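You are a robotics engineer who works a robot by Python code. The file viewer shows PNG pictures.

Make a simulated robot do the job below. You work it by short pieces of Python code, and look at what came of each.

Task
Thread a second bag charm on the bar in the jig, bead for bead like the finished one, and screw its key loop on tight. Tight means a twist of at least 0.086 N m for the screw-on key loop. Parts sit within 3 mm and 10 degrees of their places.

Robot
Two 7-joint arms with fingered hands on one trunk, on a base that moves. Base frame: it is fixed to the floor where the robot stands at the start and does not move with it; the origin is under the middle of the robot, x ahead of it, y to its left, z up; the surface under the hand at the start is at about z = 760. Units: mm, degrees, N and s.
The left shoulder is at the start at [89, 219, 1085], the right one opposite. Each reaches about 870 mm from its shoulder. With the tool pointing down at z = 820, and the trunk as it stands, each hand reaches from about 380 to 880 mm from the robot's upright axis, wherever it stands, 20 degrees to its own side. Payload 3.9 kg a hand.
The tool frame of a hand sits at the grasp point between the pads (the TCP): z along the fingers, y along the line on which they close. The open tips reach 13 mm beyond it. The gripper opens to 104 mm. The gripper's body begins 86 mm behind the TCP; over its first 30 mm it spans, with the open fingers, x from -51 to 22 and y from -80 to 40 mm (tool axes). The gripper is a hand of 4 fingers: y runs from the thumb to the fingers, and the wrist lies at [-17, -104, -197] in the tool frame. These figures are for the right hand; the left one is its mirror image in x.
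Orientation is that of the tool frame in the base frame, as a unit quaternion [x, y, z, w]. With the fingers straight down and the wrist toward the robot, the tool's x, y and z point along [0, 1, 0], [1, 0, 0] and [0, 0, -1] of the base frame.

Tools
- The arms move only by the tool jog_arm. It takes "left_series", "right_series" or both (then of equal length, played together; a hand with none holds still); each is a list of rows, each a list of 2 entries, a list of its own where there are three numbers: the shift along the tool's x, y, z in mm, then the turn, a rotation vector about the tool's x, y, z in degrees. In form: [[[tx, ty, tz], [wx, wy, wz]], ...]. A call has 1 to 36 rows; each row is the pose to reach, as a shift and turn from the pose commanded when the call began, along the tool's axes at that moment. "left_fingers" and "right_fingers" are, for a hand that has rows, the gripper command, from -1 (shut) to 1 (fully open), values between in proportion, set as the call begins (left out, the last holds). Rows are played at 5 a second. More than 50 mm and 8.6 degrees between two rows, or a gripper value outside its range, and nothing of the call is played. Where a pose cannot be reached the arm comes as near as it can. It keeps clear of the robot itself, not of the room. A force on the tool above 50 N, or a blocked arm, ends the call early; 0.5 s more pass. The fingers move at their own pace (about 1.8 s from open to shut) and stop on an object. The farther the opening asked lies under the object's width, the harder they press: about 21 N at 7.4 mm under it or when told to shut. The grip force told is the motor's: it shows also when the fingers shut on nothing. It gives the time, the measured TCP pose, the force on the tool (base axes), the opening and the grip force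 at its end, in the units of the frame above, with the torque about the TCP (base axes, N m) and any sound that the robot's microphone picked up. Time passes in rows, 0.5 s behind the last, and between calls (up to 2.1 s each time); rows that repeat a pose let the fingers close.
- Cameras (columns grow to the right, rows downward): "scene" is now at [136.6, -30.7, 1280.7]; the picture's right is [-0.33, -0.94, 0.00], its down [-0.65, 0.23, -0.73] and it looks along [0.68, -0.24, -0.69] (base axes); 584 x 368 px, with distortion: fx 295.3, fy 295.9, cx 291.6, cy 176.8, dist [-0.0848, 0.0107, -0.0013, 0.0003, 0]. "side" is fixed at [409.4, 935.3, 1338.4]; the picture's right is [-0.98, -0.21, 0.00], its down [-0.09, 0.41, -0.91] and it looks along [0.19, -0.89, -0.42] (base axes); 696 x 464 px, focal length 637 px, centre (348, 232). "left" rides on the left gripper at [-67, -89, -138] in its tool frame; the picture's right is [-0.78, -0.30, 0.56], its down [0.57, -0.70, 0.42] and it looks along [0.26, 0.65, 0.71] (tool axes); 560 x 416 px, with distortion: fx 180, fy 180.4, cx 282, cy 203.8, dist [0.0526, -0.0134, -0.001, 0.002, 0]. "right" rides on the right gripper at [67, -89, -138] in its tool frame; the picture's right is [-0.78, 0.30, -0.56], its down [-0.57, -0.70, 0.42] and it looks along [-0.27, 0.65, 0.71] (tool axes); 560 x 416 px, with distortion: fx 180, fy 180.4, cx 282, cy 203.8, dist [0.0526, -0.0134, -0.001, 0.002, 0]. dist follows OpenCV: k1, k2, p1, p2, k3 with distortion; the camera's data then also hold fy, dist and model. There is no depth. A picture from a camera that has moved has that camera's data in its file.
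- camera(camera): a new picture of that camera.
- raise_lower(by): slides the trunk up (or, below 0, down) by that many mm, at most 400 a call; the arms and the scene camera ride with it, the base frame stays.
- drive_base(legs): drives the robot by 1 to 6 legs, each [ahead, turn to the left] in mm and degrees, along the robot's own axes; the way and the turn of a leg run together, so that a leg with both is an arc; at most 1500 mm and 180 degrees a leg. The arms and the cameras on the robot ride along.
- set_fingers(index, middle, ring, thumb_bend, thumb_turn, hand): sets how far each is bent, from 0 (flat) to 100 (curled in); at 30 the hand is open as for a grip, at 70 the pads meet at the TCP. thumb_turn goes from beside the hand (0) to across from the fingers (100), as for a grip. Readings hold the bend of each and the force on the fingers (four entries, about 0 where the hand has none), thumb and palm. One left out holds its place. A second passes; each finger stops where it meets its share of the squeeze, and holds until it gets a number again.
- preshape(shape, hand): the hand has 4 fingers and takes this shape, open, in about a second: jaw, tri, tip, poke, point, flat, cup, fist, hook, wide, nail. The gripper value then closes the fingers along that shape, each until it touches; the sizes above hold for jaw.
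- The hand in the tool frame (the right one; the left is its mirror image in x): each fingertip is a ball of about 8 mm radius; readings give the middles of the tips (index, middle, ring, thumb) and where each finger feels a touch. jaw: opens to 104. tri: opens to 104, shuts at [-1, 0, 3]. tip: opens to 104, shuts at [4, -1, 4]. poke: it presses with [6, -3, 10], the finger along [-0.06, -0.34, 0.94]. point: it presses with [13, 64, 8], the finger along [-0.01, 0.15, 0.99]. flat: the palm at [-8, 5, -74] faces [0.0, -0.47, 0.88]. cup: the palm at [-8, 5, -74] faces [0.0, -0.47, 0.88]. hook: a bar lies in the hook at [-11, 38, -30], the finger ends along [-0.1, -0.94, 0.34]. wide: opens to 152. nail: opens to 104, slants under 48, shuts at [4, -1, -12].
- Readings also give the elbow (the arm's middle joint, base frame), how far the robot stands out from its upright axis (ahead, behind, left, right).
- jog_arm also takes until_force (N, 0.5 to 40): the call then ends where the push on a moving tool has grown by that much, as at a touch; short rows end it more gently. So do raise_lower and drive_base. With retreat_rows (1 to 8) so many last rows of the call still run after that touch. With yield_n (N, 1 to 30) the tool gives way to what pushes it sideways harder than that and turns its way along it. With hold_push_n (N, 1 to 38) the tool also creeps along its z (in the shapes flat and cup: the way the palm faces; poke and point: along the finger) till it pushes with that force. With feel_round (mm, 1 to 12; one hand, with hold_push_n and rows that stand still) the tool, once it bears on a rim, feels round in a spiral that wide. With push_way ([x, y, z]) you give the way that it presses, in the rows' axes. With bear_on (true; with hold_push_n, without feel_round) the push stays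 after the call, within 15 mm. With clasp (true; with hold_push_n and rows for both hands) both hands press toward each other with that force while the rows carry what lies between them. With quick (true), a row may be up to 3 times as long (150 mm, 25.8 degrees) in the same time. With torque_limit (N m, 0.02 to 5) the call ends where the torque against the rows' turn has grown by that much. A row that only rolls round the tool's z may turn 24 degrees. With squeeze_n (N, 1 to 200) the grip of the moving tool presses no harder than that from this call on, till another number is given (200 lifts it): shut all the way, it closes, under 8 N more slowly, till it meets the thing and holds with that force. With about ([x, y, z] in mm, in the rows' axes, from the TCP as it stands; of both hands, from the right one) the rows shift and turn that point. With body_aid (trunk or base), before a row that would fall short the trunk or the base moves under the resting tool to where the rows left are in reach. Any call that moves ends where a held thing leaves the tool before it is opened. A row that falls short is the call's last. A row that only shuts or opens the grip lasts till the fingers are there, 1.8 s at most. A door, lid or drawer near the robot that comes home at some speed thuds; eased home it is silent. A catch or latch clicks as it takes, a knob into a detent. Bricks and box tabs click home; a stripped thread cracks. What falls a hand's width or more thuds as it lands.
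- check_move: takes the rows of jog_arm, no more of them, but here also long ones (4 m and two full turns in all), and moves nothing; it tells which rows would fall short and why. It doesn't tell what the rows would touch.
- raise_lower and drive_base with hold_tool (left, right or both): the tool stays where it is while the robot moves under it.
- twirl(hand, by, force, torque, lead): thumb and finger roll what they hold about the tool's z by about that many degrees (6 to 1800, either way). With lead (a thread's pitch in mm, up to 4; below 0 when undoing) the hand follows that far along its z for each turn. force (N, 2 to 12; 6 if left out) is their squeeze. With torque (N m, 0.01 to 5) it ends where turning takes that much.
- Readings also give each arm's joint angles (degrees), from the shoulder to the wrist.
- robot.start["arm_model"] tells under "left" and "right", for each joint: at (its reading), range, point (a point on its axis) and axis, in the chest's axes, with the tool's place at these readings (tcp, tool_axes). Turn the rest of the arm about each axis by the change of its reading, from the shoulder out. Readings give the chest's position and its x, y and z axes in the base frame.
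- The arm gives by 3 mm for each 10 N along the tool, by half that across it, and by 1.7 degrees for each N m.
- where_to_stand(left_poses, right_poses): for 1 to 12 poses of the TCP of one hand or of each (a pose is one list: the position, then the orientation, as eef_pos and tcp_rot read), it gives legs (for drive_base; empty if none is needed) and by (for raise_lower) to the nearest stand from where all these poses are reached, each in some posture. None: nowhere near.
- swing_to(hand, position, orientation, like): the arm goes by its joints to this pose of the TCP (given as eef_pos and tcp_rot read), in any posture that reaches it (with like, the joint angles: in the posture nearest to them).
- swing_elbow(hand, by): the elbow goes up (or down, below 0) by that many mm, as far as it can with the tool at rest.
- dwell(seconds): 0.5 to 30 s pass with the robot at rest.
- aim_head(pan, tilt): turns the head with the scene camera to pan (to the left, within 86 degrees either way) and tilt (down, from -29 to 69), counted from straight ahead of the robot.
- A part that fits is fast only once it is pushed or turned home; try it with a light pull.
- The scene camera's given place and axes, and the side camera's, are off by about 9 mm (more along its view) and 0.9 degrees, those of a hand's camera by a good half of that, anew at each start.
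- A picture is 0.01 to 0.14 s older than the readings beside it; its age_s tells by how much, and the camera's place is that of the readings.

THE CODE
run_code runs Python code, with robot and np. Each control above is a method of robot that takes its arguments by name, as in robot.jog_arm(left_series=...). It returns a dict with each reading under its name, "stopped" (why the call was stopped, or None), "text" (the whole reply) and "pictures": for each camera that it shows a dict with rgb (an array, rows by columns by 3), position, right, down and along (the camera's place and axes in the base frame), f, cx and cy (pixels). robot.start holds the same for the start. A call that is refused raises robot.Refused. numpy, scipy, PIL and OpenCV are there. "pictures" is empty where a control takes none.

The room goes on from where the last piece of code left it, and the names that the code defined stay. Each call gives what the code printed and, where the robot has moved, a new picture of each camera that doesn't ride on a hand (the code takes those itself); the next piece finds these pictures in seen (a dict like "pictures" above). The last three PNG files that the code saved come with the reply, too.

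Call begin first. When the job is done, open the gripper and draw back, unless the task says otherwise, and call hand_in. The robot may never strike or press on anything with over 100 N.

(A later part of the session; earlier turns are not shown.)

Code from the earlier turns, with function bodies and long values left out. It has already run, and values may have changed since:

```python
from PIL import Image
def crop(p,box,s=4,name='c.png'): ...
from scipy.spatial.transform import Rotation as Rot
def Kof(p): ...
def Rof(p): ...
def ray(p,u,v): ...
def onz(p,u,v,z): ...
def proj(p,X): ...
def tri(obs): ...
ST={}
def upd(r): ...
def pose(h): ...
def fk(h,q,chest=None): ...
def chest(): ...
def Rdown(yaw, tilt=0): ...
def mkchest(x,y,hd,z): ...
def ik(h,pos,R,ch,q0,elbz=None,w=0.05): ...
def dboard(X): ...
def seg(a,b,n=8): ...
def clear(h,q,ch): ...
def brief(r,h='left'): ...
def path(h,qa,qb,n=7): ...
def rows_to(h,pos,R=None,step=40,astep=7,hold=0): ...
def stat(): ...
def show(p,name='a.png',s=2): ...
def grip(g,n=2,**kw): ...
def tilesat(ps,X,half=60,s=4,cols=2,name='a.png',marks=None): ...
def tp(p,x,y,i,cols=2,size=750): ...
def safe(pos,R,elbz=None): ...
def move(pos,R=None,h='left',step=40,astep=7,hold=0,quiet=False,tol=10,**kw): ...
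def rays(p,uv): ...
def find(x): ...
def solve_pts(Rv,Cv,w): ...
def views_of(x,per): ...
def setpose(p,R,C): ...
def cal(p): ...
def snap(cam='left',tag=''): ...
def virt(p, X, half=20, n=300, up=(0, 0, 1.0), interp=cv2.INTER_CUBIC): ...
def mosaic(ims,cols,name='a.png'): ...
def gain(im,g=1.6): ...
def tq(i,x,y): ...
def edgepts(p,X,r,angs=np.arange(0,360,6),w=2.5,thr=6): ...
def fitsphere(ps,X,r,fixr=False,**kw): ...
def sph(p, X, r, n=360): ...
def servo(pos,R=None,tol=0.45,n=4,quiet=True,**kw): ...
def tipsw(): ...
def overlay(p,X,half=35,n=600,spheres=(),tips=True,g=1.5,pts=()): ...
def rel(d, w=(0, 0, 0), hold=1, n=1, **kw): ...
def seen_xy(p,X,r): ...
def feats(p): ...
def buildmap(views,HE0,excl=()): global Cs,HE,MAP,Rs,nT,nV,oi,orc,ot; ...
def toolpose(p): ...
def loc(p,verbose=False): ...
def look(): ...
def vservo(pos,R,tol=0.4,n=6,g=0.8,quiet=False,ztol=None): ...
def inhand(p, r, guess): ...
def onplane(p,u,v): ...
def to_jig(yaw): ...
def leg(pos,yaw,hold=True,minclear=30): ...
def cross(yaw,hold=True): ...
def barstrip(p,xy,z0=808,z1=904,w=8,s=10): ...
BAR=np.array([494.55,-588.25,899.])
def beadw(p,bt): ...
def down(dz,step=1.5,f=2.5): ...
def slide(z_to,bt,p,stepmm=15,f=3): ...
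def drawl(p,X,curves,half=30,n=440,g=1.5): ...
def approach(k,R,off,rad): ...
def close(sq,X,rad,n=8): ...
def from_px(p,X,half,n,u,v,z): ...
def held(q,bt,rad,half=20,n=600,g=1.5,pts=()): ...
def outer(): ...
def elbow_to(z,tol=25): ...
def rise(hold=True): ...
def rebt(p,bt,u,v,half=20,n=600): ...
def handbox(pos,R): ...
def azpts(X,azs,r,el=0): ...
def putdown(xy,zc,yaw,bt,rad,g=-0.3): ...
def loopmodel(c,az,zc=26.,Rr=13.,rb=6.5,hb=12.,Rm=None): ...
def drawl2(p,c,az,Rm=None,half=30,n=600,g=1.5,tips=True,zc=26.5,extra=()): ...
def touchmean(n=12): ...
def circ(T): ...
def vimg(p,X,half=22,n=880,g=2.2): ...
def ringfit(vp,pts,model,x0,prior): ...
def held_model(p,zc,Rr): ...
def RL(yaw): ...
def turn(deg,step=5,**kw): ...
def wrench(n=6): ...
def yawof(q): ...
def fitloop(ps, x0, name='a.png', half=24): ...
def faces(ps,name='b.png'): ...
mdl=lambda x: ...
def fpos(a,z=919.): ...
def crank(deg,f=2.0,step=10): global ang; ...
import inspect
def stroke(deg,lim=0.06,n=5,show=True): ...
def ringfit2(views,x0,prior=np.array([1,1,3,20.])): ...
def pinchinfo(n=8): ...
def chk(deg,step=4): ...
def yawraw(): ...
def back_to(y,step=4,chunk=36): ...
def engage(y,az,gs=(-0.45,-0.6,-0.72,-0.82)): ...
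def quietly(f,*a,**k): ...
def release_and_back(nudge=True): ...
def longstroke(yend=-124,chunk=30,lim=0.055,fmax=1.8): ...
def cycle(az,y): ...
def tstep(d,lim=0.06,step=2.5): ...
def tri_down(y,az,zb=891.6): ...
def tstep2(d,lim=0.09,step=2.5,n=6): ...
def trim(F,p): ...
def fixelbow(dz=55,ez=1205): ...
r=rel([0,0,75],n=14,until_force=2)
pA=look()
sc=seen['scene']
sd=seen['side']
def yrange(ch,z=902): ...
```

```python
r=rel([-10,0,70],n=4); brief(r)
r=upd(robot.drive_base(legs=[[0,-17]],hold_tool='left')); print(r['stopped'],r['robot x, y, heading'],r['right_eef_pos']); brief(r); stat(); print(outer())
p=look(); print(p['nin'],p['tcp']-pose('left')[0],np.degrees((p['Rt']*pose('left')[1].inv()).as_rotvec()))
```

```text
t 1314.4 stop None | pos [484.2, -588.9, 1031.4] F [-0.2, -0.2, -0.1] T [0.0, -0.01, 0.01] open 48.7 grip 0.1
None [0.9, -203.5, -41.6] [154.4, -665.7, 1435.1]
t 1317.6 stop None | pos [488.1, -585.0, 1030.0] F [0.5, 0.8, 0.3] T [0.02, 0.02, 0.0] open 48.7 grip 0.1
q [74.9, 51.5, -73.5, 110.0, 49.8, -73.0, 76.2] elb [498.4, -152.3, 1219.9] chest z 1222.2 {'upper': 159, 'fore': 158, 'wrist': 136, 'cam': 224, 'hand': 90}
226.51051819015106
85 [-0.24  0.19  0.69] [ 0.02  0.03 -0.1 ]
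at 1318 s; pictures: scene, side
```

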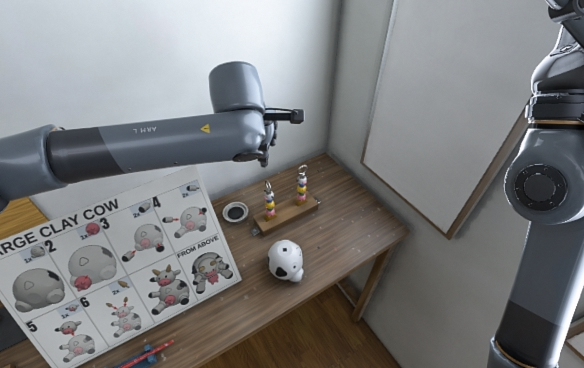

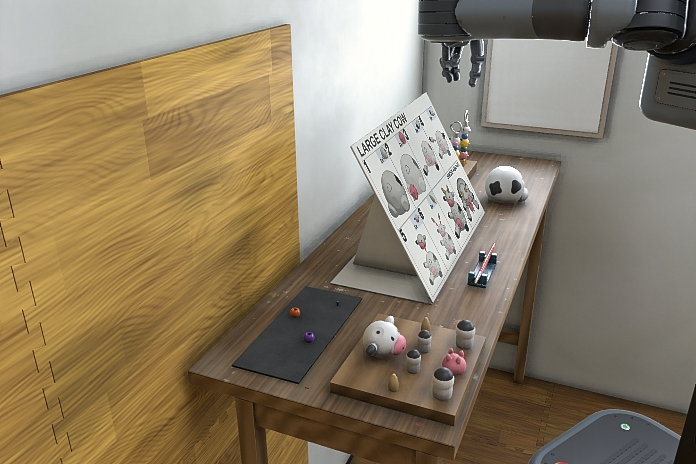

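```python
lt=np.array([2.2,1.3,11.0]); LB=np.r_[494.4,-588.3,890.8]; RC=LB.copy()
r=grip(-0.3,3)
R=Rdown(-46); move(LB+[0,0,60]-R.apply(lt),R,step=15); pA=look()
quietly(back_to,-5); p=vservo(LB+[0,0,56]-Rdown(-5).apply(lt),Rdown(-5),tol=0.4,ztol=2,n=4); pB=look(); stat()
for y in (40,50,60,65,70):
    d=y+5; p0,R0=pose('left'); w=R0.inv().apply([0,0,1.]); n=int(np.ceil(abs(d)/5))
    rows=[[[0,0,0],(w*d*i/n).tolist()] for i in range(1,n+1)]+[[[0,0,25],(w*d).tolist()],[[0,0,56],(w*d).tolist()]]
    print(y,robot.check_move(left_series=rows)['text'].split('\n')[0][:300])
v1,im1=vimg(pA,np.r_[BAR[:2],912],half=28,n=700,g=1.1)
v2,im2=vimg(pB,np.r_[BAR[:2],912],half=28,n=700,g=1.1)
mosaic([im1,im2],2)
```

```text
t 1320.3 stop None | pos [491.5, -588.4, 961.7] F [-1.0, -0.2, 0.5] T [-0.02, 0.01, 0.03] open 36.5 grip 0.0

vservo 3 nin 105 err [-0.36 -0.55 -0.08] [ 0.04 -0.05  0.02] F [-0.5, 0.0, -0.7] ff [0.0, 0.1, 0.1, 0.0, 0.0, 0.1]
q [71.0, 33.6, -76.3, 94.3, 42.4, -96.1, 111.2] elb [468.7, -222.4, 1171.1] chest z 1223.9 {'upper': 127, 'fore': 122, 'wrist': 122, 'cam': 229, 'hand': 91}
40 every row is in reach
50 every row is in reach
60 every row is in reach
65 every row is in reach
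70 every row is in reach
at 1326 s; pictures: scene, side, a.png
```

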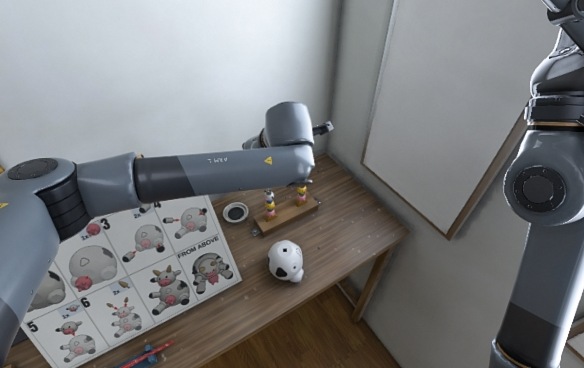

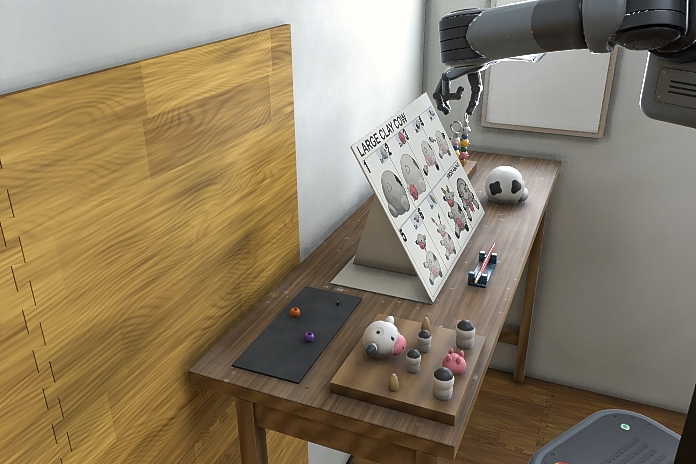

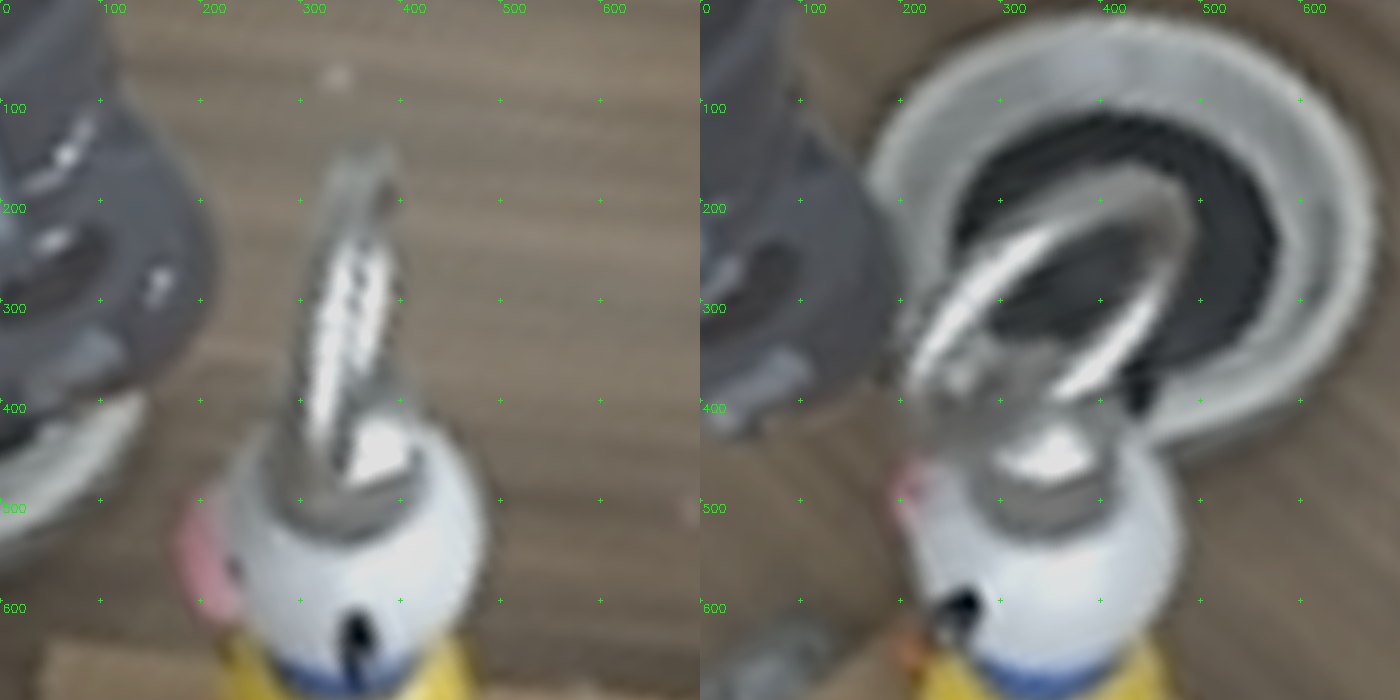

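```python
pts1=[(355,170),(335,260),(322,350),(318,430),(382,190),(375,280),(362,360)]
pts2=[(212,400),(232,335),(280,280),(335,230),(400,190),(455,190),(468,240),(440,310),(385,375)]
x=ringfit2([(v1,pts1),(v2,pts2)],np.r_[BAR[:2],891,-17])
def back_to(y,step=4,chunk=36,minc=30):
    while abs(y-yawraw())>1.0:
        d=np.clip(y-yawraw(),-chunk,chunk); r=turn(d,step=step)
        c=clear('left',np.array(ST['left_joint angles']),chest()); print('   elb',ST['left_elbow'],int(min(c.values())),(pose('left')[0]+pose('left')[1].apply(lt)-RC).round(1))
        if r['stopped'] or min(c.values())<minc or 'out of reach' in r['text']: raise RuntimeError('check')
back_to(68); stat()
try:
    p=look(); print(p['nin'],beadw(p,lt)-LB)
except Exception as e: print('loc fail',e); p=snap()
Image.fromarray(gain(p['rgb'],1.3)).resize((1120,832)).save('b.png')
mosaic([drawl2(p,LB,x[3],half=45,n=700,g=1.3,zc=26.4)],1)
```

```text
[ 494.34 -588.16  891.23  -15.59] [0.38 0.18 0.61 0.92] rms 0.5880494315029241
yaw 31.1 t 1327.7 stop None | pos [494.9, -591.4, 956.7] F [-0.1, -1.0, -1.0] T [-0.01, -0.01, 0.0] open 36.6 grip 0.1
["left joints allow a turn about the tool's z of: [210.0, -40.0]"]
   elb [431.9, -281.5, 1175.2] 71 [ 0.4 -0.6 54.9]
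yaw 67.2 t 1329.8 stop None | pos [496.7, -591.7, 956.8] F [-0.2, -1.3, 0.4] T [-0.04, 0.02, -0.01] open 36.6 grip 0.0
["left joints allow a turn about the tool's z of: [150.0, -10.0]"]
   elb [379.6, -336.7, 1206.2] 85 [ 0.8 -1.4 55. ]
q [86.4, 8.5, -82.7, 46.1, 80.3, -114.2, 160.8] elb [379.6, -336.7, 1206.2] chest z 1222.0 {'upper': 199, 'fore': 163, 'wrist': 141, 'cam': 229, 'hand': 85}
11 [ 0.   -1.2  56.69]
at 1330 s; pictures: scene, side, b.png, a.png
```

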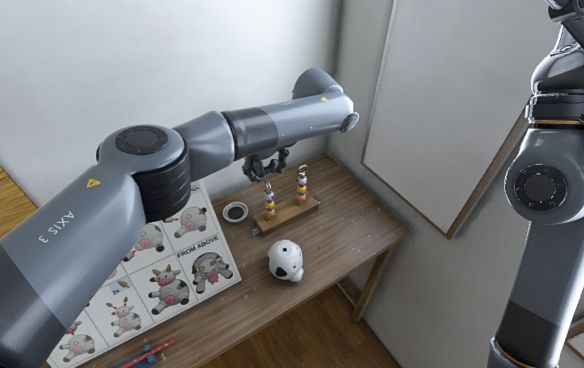

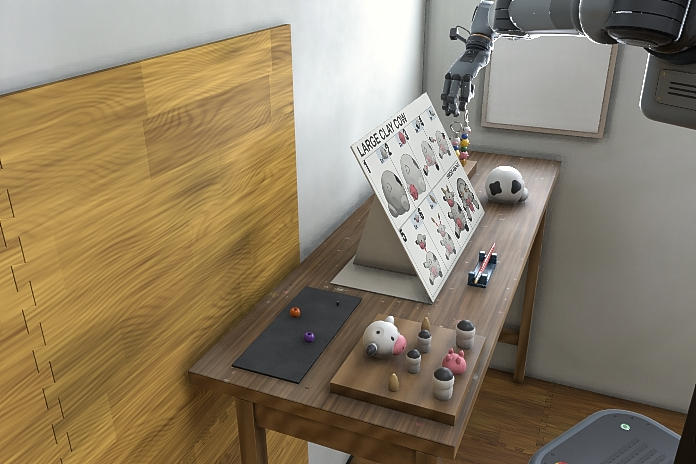

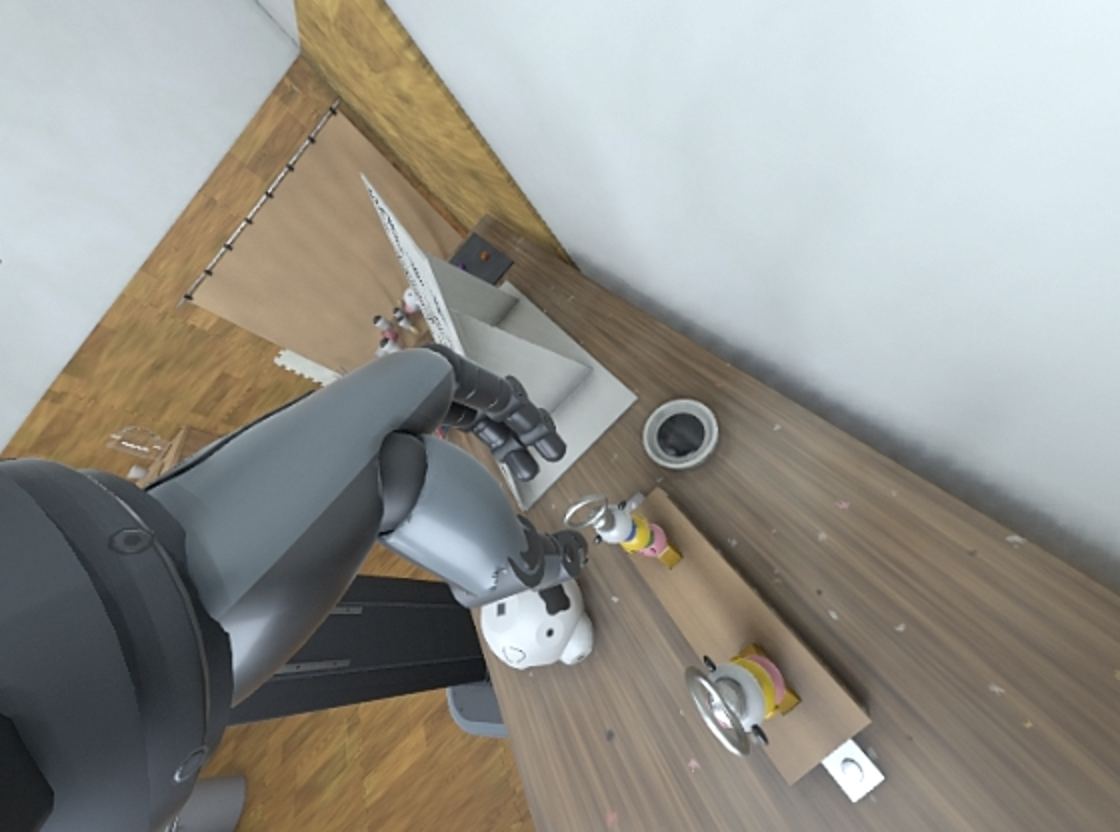

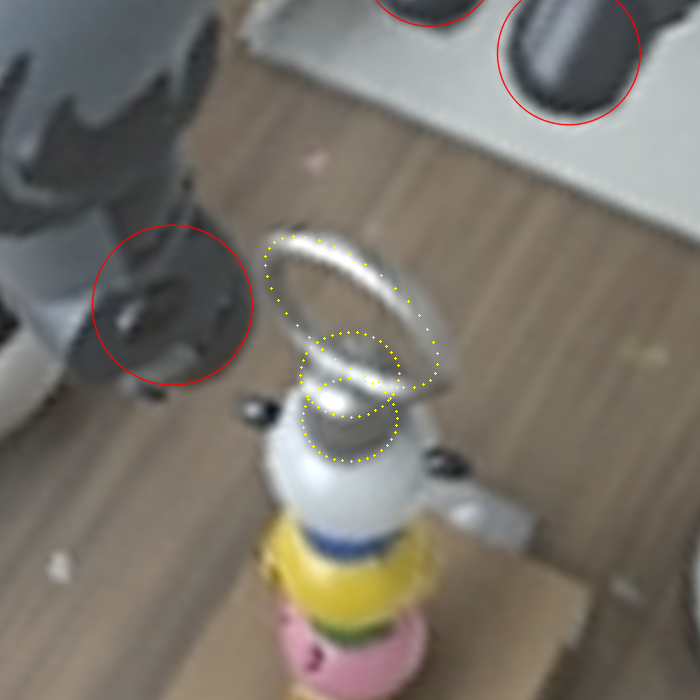

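```python
LB=np.r_[494.35,-588.2,891.0]; RC=LB.copy()
r=rel([0,0.8,-48],n=12,until_force=2); brief(r); stat(); assert not r['stopped']
p=look(); print(p['nin'],beadw(p,lt)-LB,'raw',pose('left')[0]+pose('left')[1].apply(lt)-LB)
e=LB-beadw(p,lt); r=rel(e*[0.7,0.7,0.9],n=3,until_force=2); brief(r)
p=look(); print(p['nin'],beadw(p,lt)-LB,'raw',pose('left')[0]+pose('left')[1].apply(lt)-LB,yawof(p)); stat()
mosaic([drawl2(p,LB,x[3],half=45,n=800,g=1.4,zc=26.4)],1)
```

```text
t 1332.7 stop None | pos [496.2, -590.2, 910.2] F [0.4, -0.6, -1.2] T [0.02, -0.04, 0.0] open 36.6 grip 0.1
q [85.3, 4.1, -91.5, 39.4, 85.2, -107.2, 159.2] elb [360.1, -348.1, 1191.7] chest z 1222.5 {'upper': 201, 'fore': 150, 'wrist': 133, 'cam': 218, 'hand': 77}
11 [0.2  1.02 7.6 ] raw [0.34 0.03 8.19]
t 1333.8 stop None | pos [495.2, -591.0, 902.2] F [0.9, -0.3, 0.6] T [0.02, 0.04, 0.03] open 36.6 grip 0.0
8 [-0.82 -0.13  1.1 ] raw [-0.65 -0.77  0.19] 67.060205858353
q [84.7, 2.7, -91.8, 37.4, 84.7, -106.7, 158.6] elb [356.2, -347.8, 1186.3] chest z 1222.5 {'upper': 202, 'fore': 149, 'wrist': 134, 'cam': 219, 'hand': 78}
at 1334 s; pictures: scene, side, a.png
```

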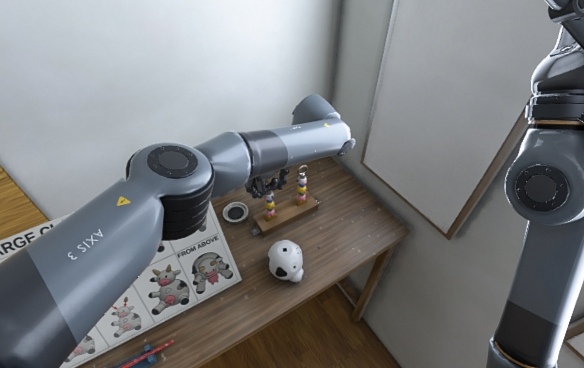

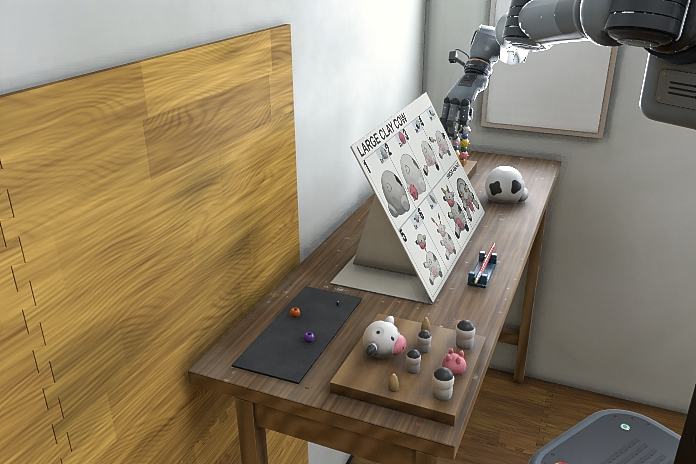

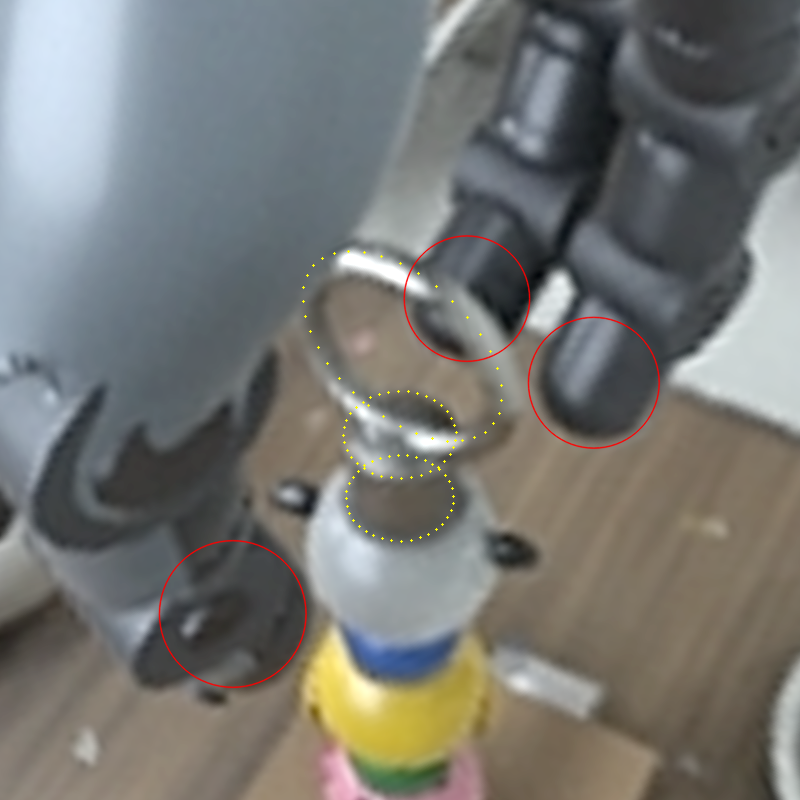

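```python
rel([0.6,0.3,-0.8])
p2=close(7,LB,7,n=12)
r=grip(-1,6,squeeze_n=15); print(r['left_fingertips'],r['left_finger forces'],r.get('left_touch'),r['left_gripper_force'],r['left_mean force'])
T,F=wrench(6); p=look()
def trim(F,p):
    c=beadw(p,lt); d=np.zeros(3); e=(RC-c)[:2]
    if p['nin']>=25 and np.linalg.norm(e)>1.0 and np.linalg.norm(e)<4: d[:2]=0.6*e
    if F[2]<-0.5: d[2]=-0.6
    if np.any(d): rel(d)
ims=[drawl2(p,LB,x[3],half=50,n=450,g=1.4,zc=26.4,tips=False)]; log=[]
for k in range(5):
    r,p,T,F=tstep2(-12,lim=0.15); log.append((yawof(p),T)); ims.append(drawl2(p,LB,yawof(p)-83,half=50,n=450,g=1.4,zc=26.4,tips=False))
    if r['stopped'] or T>0.115 or np.linalg.norm(F)>3: break
    trim(F,p)
mosaic(ims,3); stat()
```

```text
t 1338.3 stop None | pos [496.7, -589.7, 902.5] F [1.5, 0.4, 0.5] T [0.06, -0.02, 0.01] open 5.4 grip 4.9
[[-6.5, 6.0, 4.0], [10.7, 8.6, 4.4], [29.8, -5.2, -62.1], [-0.3, -13.3, 2.1]] [2.1, 3.9, 0.0, 0.0, 4.2, 0.0] [[-2.5, 2.1, 2.6], [7.6, 6.2, 9.3], None, [2.2, -6.7, 2.6]] [0.06, 0.36, 0.19]
[[-6.4, 4.8, 3.6], [10.7, 8.6, 4.4], [30.3, -3.8, -64.0], [-0.4, -12.2, 1.8]] [3.9, 7.4, 0.0, 0.0, 8.5, 0.1] [[-2.5, 1.5, 1.9], [7.2, 6.3, 10.9], None, [1.1, -7.1, 2.4]] 10.3 [0.19, 0.74, -0.03]
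F [-0.13  0.88 -0.01] T 0.087 0.035 0.018 +- 0.005 ff [3.9, 7.5, 0.1, 0.1, 8.7, 0.1]
y 55.5 Tz 0.053 [0.05, 0.06, 0.06, 0.04, 0.05, 0.06, 0.05] F [-0.39  0.69  0.12] ff [6.0, 10.5, 0.0, 0.0, 13.6, 0.0] err [0.9 0.6 0.5] 11 []
y 43.3 Tz 0.084 [0.11, 0.1, 0.1, 0.11, 0.03, 0.08, 0.06] F [-0.25  0.7  -0.52] ff [6.3, 10.5, 0.1, 0.1, 13.4, 0.0] err [1.6 0.1 0.4] 14 []
y 31.1 Tz 0.011 [0.02, -0.01, 0.03, 0.03, 0.0, 0.0, 0.01] F [-0.24  0.13  5.64] ff [8.0, 11.1, 0.1, 0.0, 12.6, 0.0] err [ 0.9 -0.5  1.9] 23 []
q [85.5, 20.1, -96.1, 72.6, 71.2, -96.2, 144.5] elb [426.3, -297.5, 1211.2] chest z 1223.2 {'upper': 178, 'fore': 135, 'wrist': 127, 'cam': 232, 'hand': 70}
at 1357 s; pictures: scene, side, a.png
```

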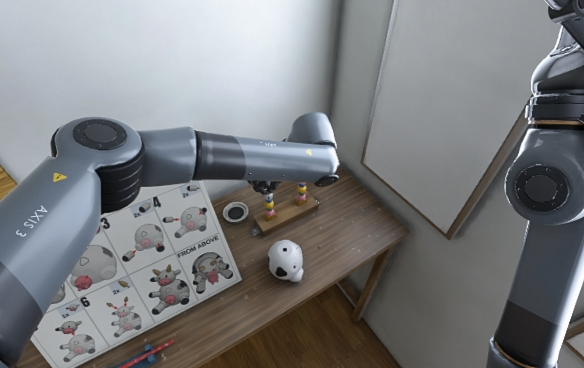

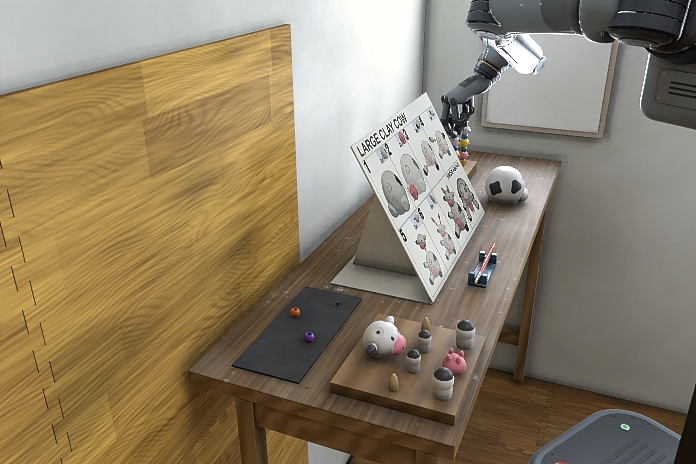

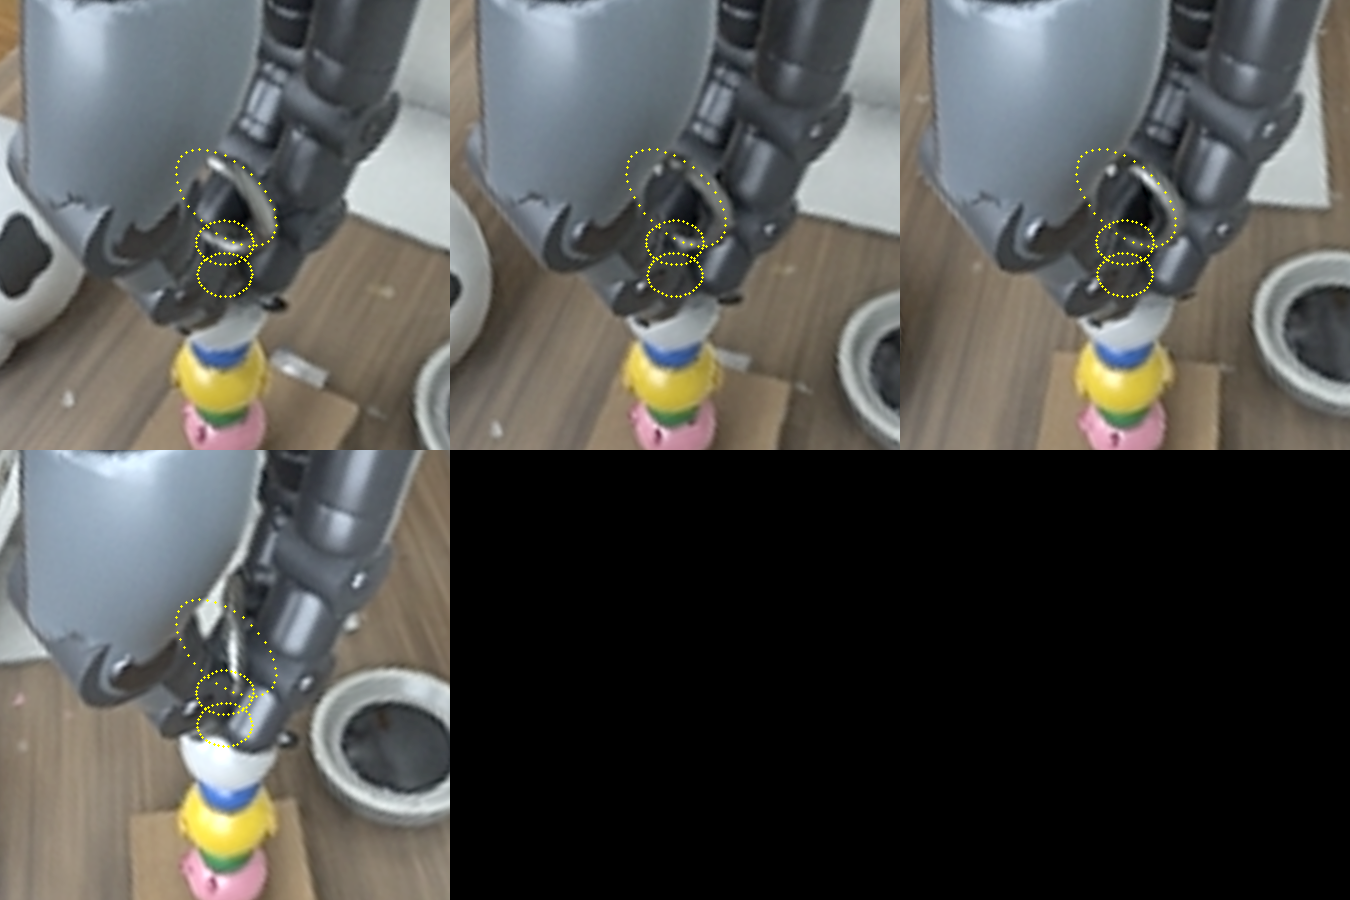

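```python
print(ST['left_fingertips'],ST['left_touch'],ST['left_opening'])
p0=look()
for g in (-0.6,-0.3):
    for i in range(2):
        r=grip(g,4)
        if not r['stopped']: break
    print(r['left_opening'],r['left_finger forces'],r['left_mean force'])
p=look()
v1,im1=vimg(p0,np.r_[BAR[:2],900],half=40,n=700,g=1.5)
v2,im2=vimg(p,np.r_[BAR[:2],900],half=40,n=700,g=1.5)
mosaic([im1,im2],2)
```

```text
[[-7.2, -0.3, 2.4], [11.1, 12.1, 5.2], [30.3, -3.8, -64.0], [4.2, -3.5, -0.8]] [[-2.9, -0.4, 1.0], [6.4, 9.0, 13.9], None, [3.1, -1.5, 1.4]] 2.7
19.6 [0.0, 0.0, 0.1, 0.0, 0.0, 0.0] [-0.09, 0.12, 0.45]
34.6 [0.0, 0.0, 0.1, 0.0, 0.0, 0.1] [0.12, 0.33, -0.35]
at 1361 s; pictures: scene, side, a.png
```

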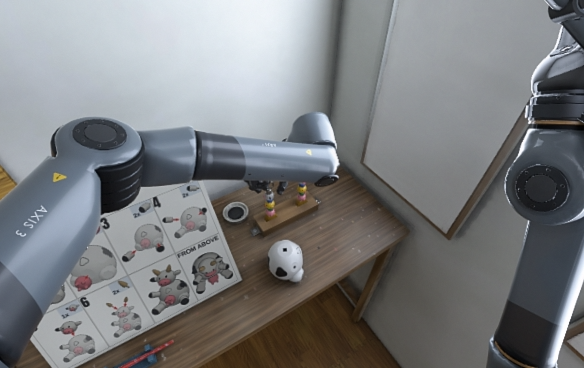

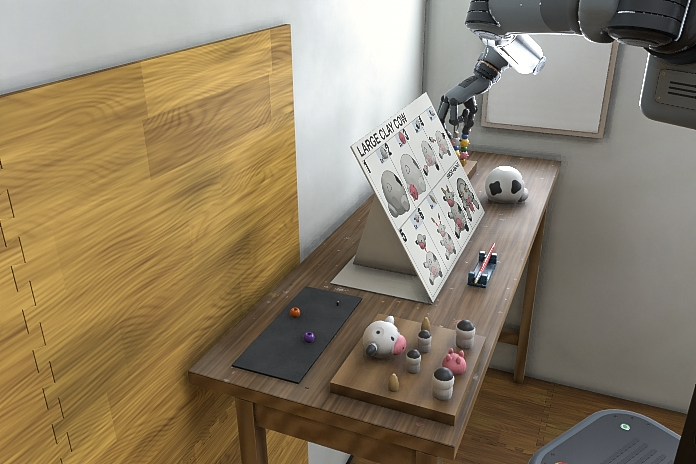

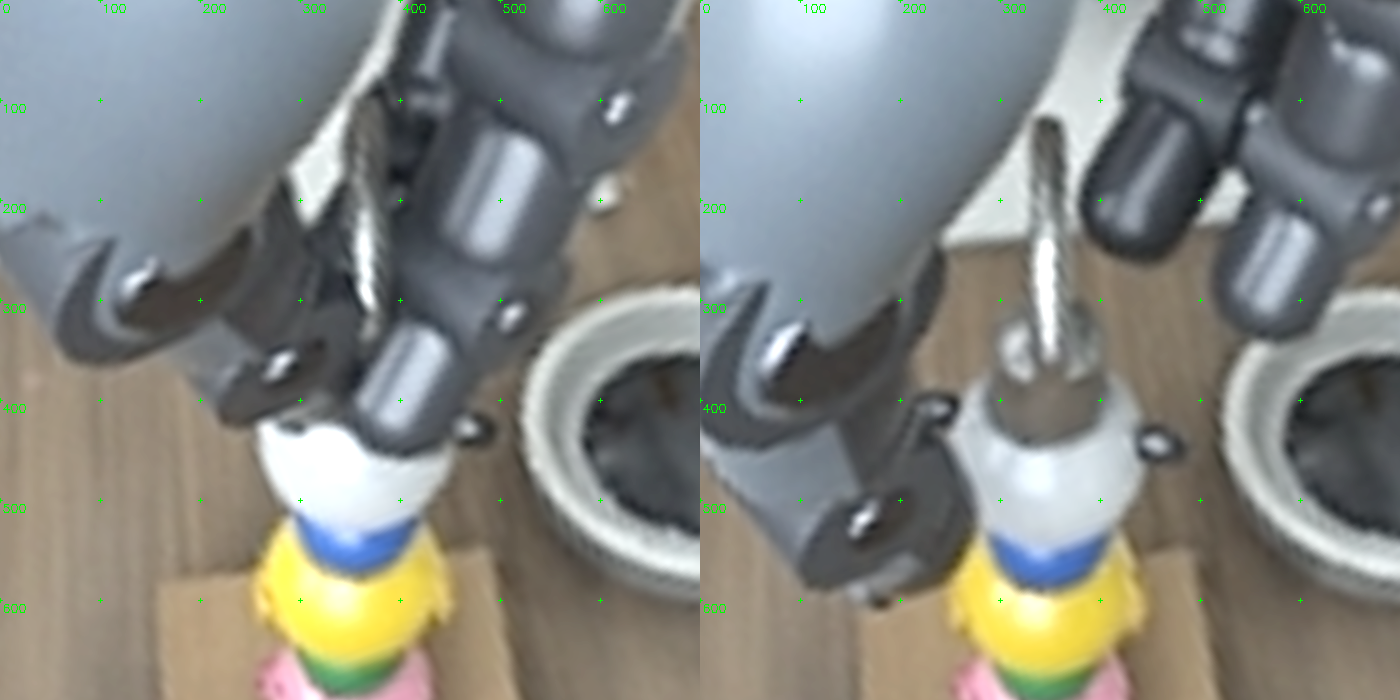

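```python
print([k for k in ST if not k.startswith(('left_','right_'))])
print(r['text'])
```

```text
['stopped', 'clock', 'trunk travel left (down, up)', 'robot x, y, heading', 'stands out', 'chest position', 'chest axes', 'head pan, tilt', 'arm_model', "right joints allow a turn about the tool's z of", "left joints allow a turn about the tool's z of", 'right hand out of reach, approached as far as the arm can', 'left hand out of reach, approached as far as the arm can', 'stopped in row 8 (left hand)', 'stopped in row 7 (left hand)', 'stopped in row 9 (left hand)', 'stopped in row 5 (left hand)', 'stopped in row 4 (left hand)', 'stopped in row 2 (left hand)', 'stopped in row 3 (left hand)']
clock: 1360.8
left_eef_pos: [497.1, -592.7, 903.9]
left_tcp_rot: [0.492, 0.871, -0.001, 0.003]
left_force: [-0.2, -0.8, 0.0]
left_mean force: [0.12, 0.33, -0.35]
left_wrist_torque: [0.02, 0.0, 0.0]
left_opening: 34.6
left_gripper_force: 0.0
left_shape: tri
left_bend: [55.0, 56.0, 95.0, 57.0, 100.0]
left_finger forces: [0.0, 0.0, 0.1, 0.0, 0.0, 0.1]
left_fingertips: [[-8.8, 26.1, 3.8], [10.8, 27.0, 4.3], [30.0, -7.4, -53.9], [-0.5, -27.3, 3.4]]
left_joint angles: [85.5, 20.1, -96.1, 72.7, 71.2, -96.3, 144.6]
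left_elbow: [426.3, -297.5, 1211.2]
right_eef_pos: [153.3, -667.3, 1433.8]
right_tcp_rot: [0.334, 0.16, 0.914, 0.163]
right_force: [0.0, -0.4, 1.0]
right_mean force: [-0.12, 0.12, -0.08]
right_wrist_torque: [0.0, 0.01, 0.0]
right_opening: 104.0
right_gripper_force: 0.1
right_shape: jaw
right_bend: [30.0, 30.0, 30.0, 30.0, 98.0]
right_finger forces: [0.1, 0.1, 0.0, 0.0, 0.1, 0.1]
right_fingertips: [[11.4, 59.9, 3.1], [-11.1, 61.1, 3.7], [-35.2, 59.7, -0.1], [-0.2, -59.5, 0.4]]
right_joint angles: [6.8, 12.7, 21.6, 138.6, -128.7, 3.6, -108.4]
right_elbow: [-94.3, -513.5, 947.1]
left joints allow a turn about the tool's z of: [130.0, -40.0]
trunk travel left (down, up): [-675.0, 265.0]
robot x, y, heading: [0.9, -203.5, -41.6]
stands out: [676.0, 235.0, 294.0, 375.0]
chest position: [1.6, -204.8, 1223.2]
chest axes: [[0.7505, -0.6608, -0.0002], [0.6608, 0.7505, 0.0001], [0.0001, -0.0002, 1.0]]
head pan, tilt: [-0.1, 45.0]
at 1361 s; pictures: none, as the robot has not moved
```

```python
r=rel([0,0,52],n=10,until_force=2); brief(r); assert not r['stopped']
back_to(-19); pA=look(); back_to(-55); pB=look(); back_to(-19); stat()
v1,im1=vimg(pA,np.r_[BAR[:2],912],half=28,n=700,g=1.1)
v2,im2=vimg(pB,np.r_[BAR[:2],912],half=28,n=700,g=1.1)
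mosaic([im1,im2],2)
mosaic([gain(sph(q,np.r_[BAR[:2],z],12.1,720),1.2) for z in (881,848.8,816.2) for q in (pA,pB)],2,'c.png')
```

```text
t 1363.2 stop None | pos [495.8, -591.9, 953.8] F [-0.2, 0.3, 0.3] T [-0.02, 0.03, 0.01] open 34.6 grip 0.0
yaw -4.6 t 1365.5 stop None | pos [493.8, -588.7, 953.9] F [0.3, -0.4, -0.2] T [0.02, -0.04, -0.05] open 34.6 grip 0.0
["left joints allow a turn about the tool's z of: [80.0, -80.0]"]
   elb [467.0, -237.0, 1260.5] 92 [ 0.9  1.6 51.9]
yaw -19.0 t 1366.6 stop None | pos [493.6, -589.0, 953.9] F [-0.4, 0.0, -0.7] T [0.02, -0.02, 0.03] open 34.6 grip 0.1
["left joints allow a turn about the tool's z of: [70.0, -100.0]"]
   elb [478.6, -217.4, 1268.5] 101 [ 1.2  0.8 51.9]
yaw -55.4 t 1368.7 stop None | pos [493.6, -587.7, 952.6] F [-0.3, -0.2, 0.1] T [-0.01, 0.0, 0.01] open 34.6 grip 0.1
["left joints allow a turn about the tool's z of: [30.0, -130.0]"]
   elb [492.5, -165.3, 1270.6] 62 [ 1.7  0.6 50.6]
yaw -19.2 t 1370.9 stop None | pos [493.6, -590.3, 952.8] F [1.1, -0.6, 0.4] T [-0.02, -0.01, 0.01] open 34.6 grip 0.0
["left joints allow a turn about the tool's z of: [70.0, -100.0]"]
   elb [479.4, -213.6, 1260.7] 101 [ 1.2 -0.5 50.8]
q [89.2, 41.9, -98.9, 101.4, 53.1, -73.8, 112.3] elb [479.4, -213.6, 1260.7] chest z 1221.4 {'upper': 197, 'fore': 143, 'wrist': 115, 'cam': 218, 'hand': 101}
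at 1371 s; pictures: scene, side, a.png, c.png
```

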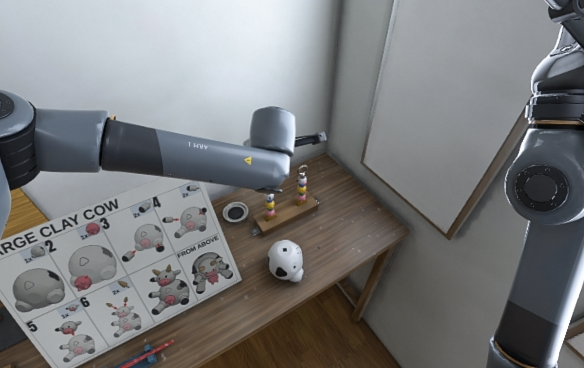

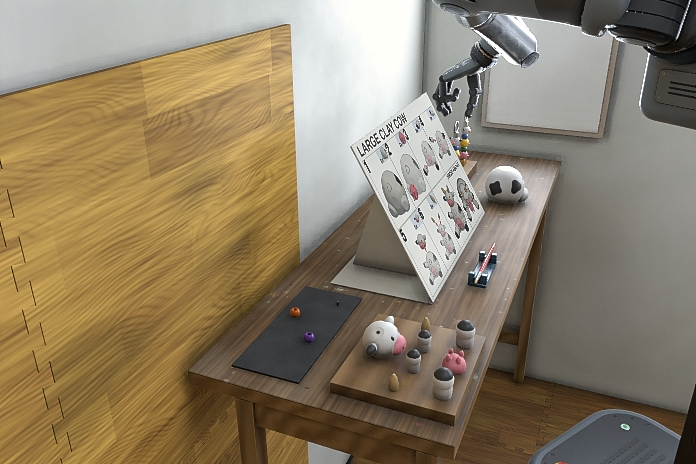

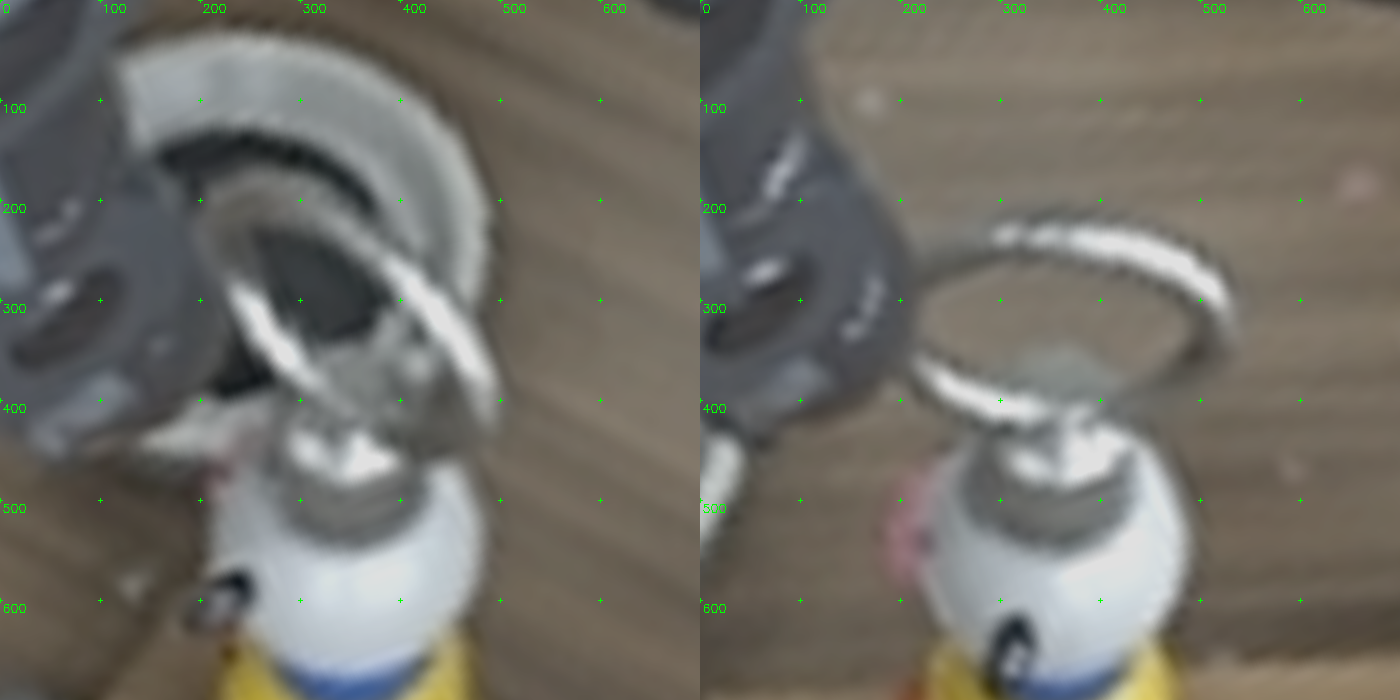

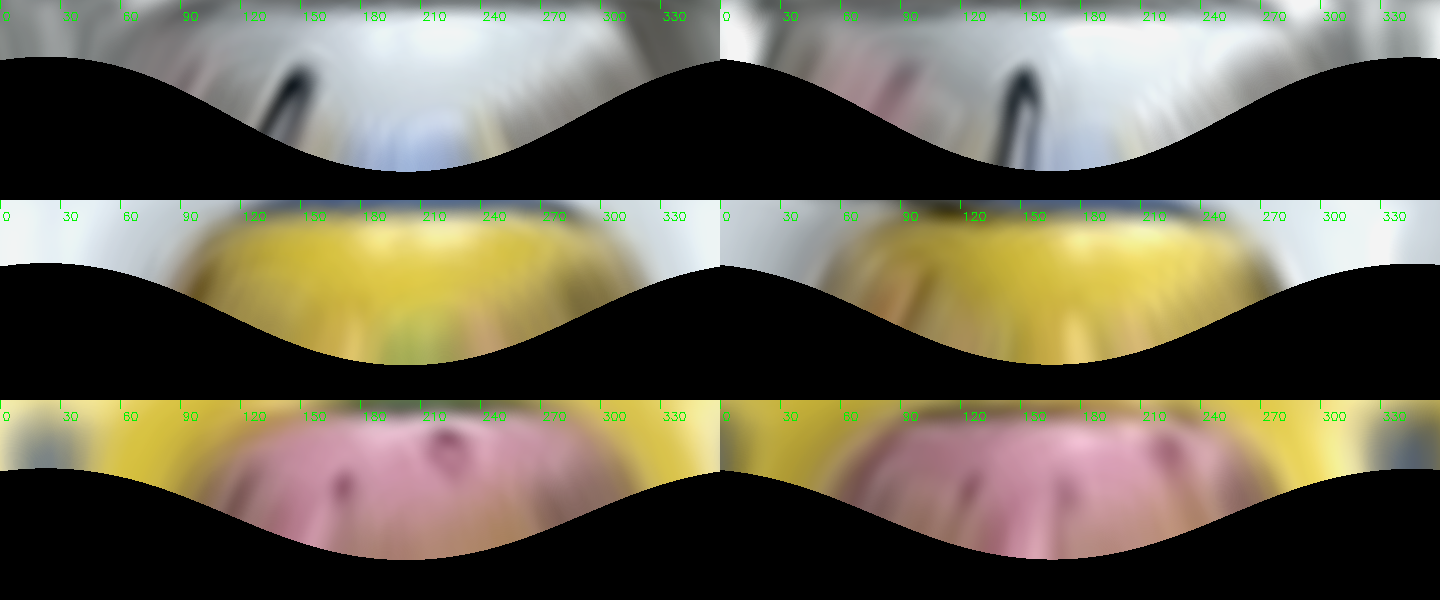

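```python
pts1=[(228,230),(245,300),(290,365),(250,195),(310,208),(380,255),(440,320),(478,385),(465,425)]
pts2=[(230,262),(300,238),(400,237),(480,265),(512,320),(480,370),(410,402),(310,407),(235,375)]
x=ringfit2([(v1,pts1),(v2,pts2)],np.r_[BAR[:2],891,-109]); az=x[3]
RZ=np.r_[494.35,-588.2,917.3]; RC=RZ.copy(); lt=np.array([1.3,0.8,10.7])
def ring_down(y):
    R=Rdown(y)
    if abs(yawraw()-y)>1: quietly(back_to,y)
    p=vservo(RZ+[0,0,28]-R.apply(lt),R,tol=0.7,ztol=2,n=3)
    r=rel([0,0,-23],n=6,until_force=2); assert not r['stopped']
    p=vservo(RZ-R.apply(lt),R,tol=0.45,ztol=0.6,n=5); return p
p=ring_down(az+90)
ims=[drawl2(p,RZ-[0,0,26.4],az,half=40,n=650,g=1.4,zc=26.4)]
p2=close(6,RZ,7,n=12); T,F=wrench(4); print(ST['left_fingertips'],ST.get('left_touch'))
p2=look(); ims.append(drawl2(p2,RZ-[0,0,26.4],az,half=40,n=650,g=1.4,zc=26.4)); mosaic(ims,2)
```

```text
[ 494.24 -588.19  889.93 -105.37] [0.45 0.2  0.71 1.13] rms 0.5059988496532234

vservo 2 nin 136 err [ 0.32 -0.02  0.56] [-0.18 -0.18  0.17] F [0.8, -0.1, 0.2] ff [0.0, 0.0, 0.0, 0.1, 0.0, 0.0]
vservo 3 nin 110 err [-0.11  0.21 -0.46] [0.11 0.19 0.17] F [1.0, 0.8, -1.1] ff [0.0, 0.0, 0.0, 0.0, 0.1, 0.0]
t 1379.3 stop None | pos [493.1, -589.4, 927.9] F [-0.6, 0.1, 0.6] T [-0.03, -0.03, -0.02] open 0.6 grip 6.3
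[[-7.4, 5.4, 4.2], [11.3, 5.2, 3.9], [29.7, -4.5, -63.8], [0.7, -10.9, 2.7]] [3.2, 3.1, 0.1, 0.0, 6.1, 0.1] [[-7.1, -1.0, 3.7], [11.4, -1.0, 4.7], None, [-1.0, -5.1, 1.4]] [0.08, -0.05, -0.02]
F [ 0.22  0.08 -0.03] T -0.003 -0.013 -0.028 +- 0.008 ff [3.1, 3.2, 0.0, 0.1, 6.2, 0.0]
[[-7.4, 5.4, 4.2], [11.3, 5.2, 3.9], [29.7, -4.5, -63.8], [0.7, -10.9, 2.7]] [[-7.2, -1.1, 4.2], [11.6, -0.6, 4.2], None, [-0.7, -4.6, 1.5]]
at 1381 s; pictures: scene, side, a.png
```

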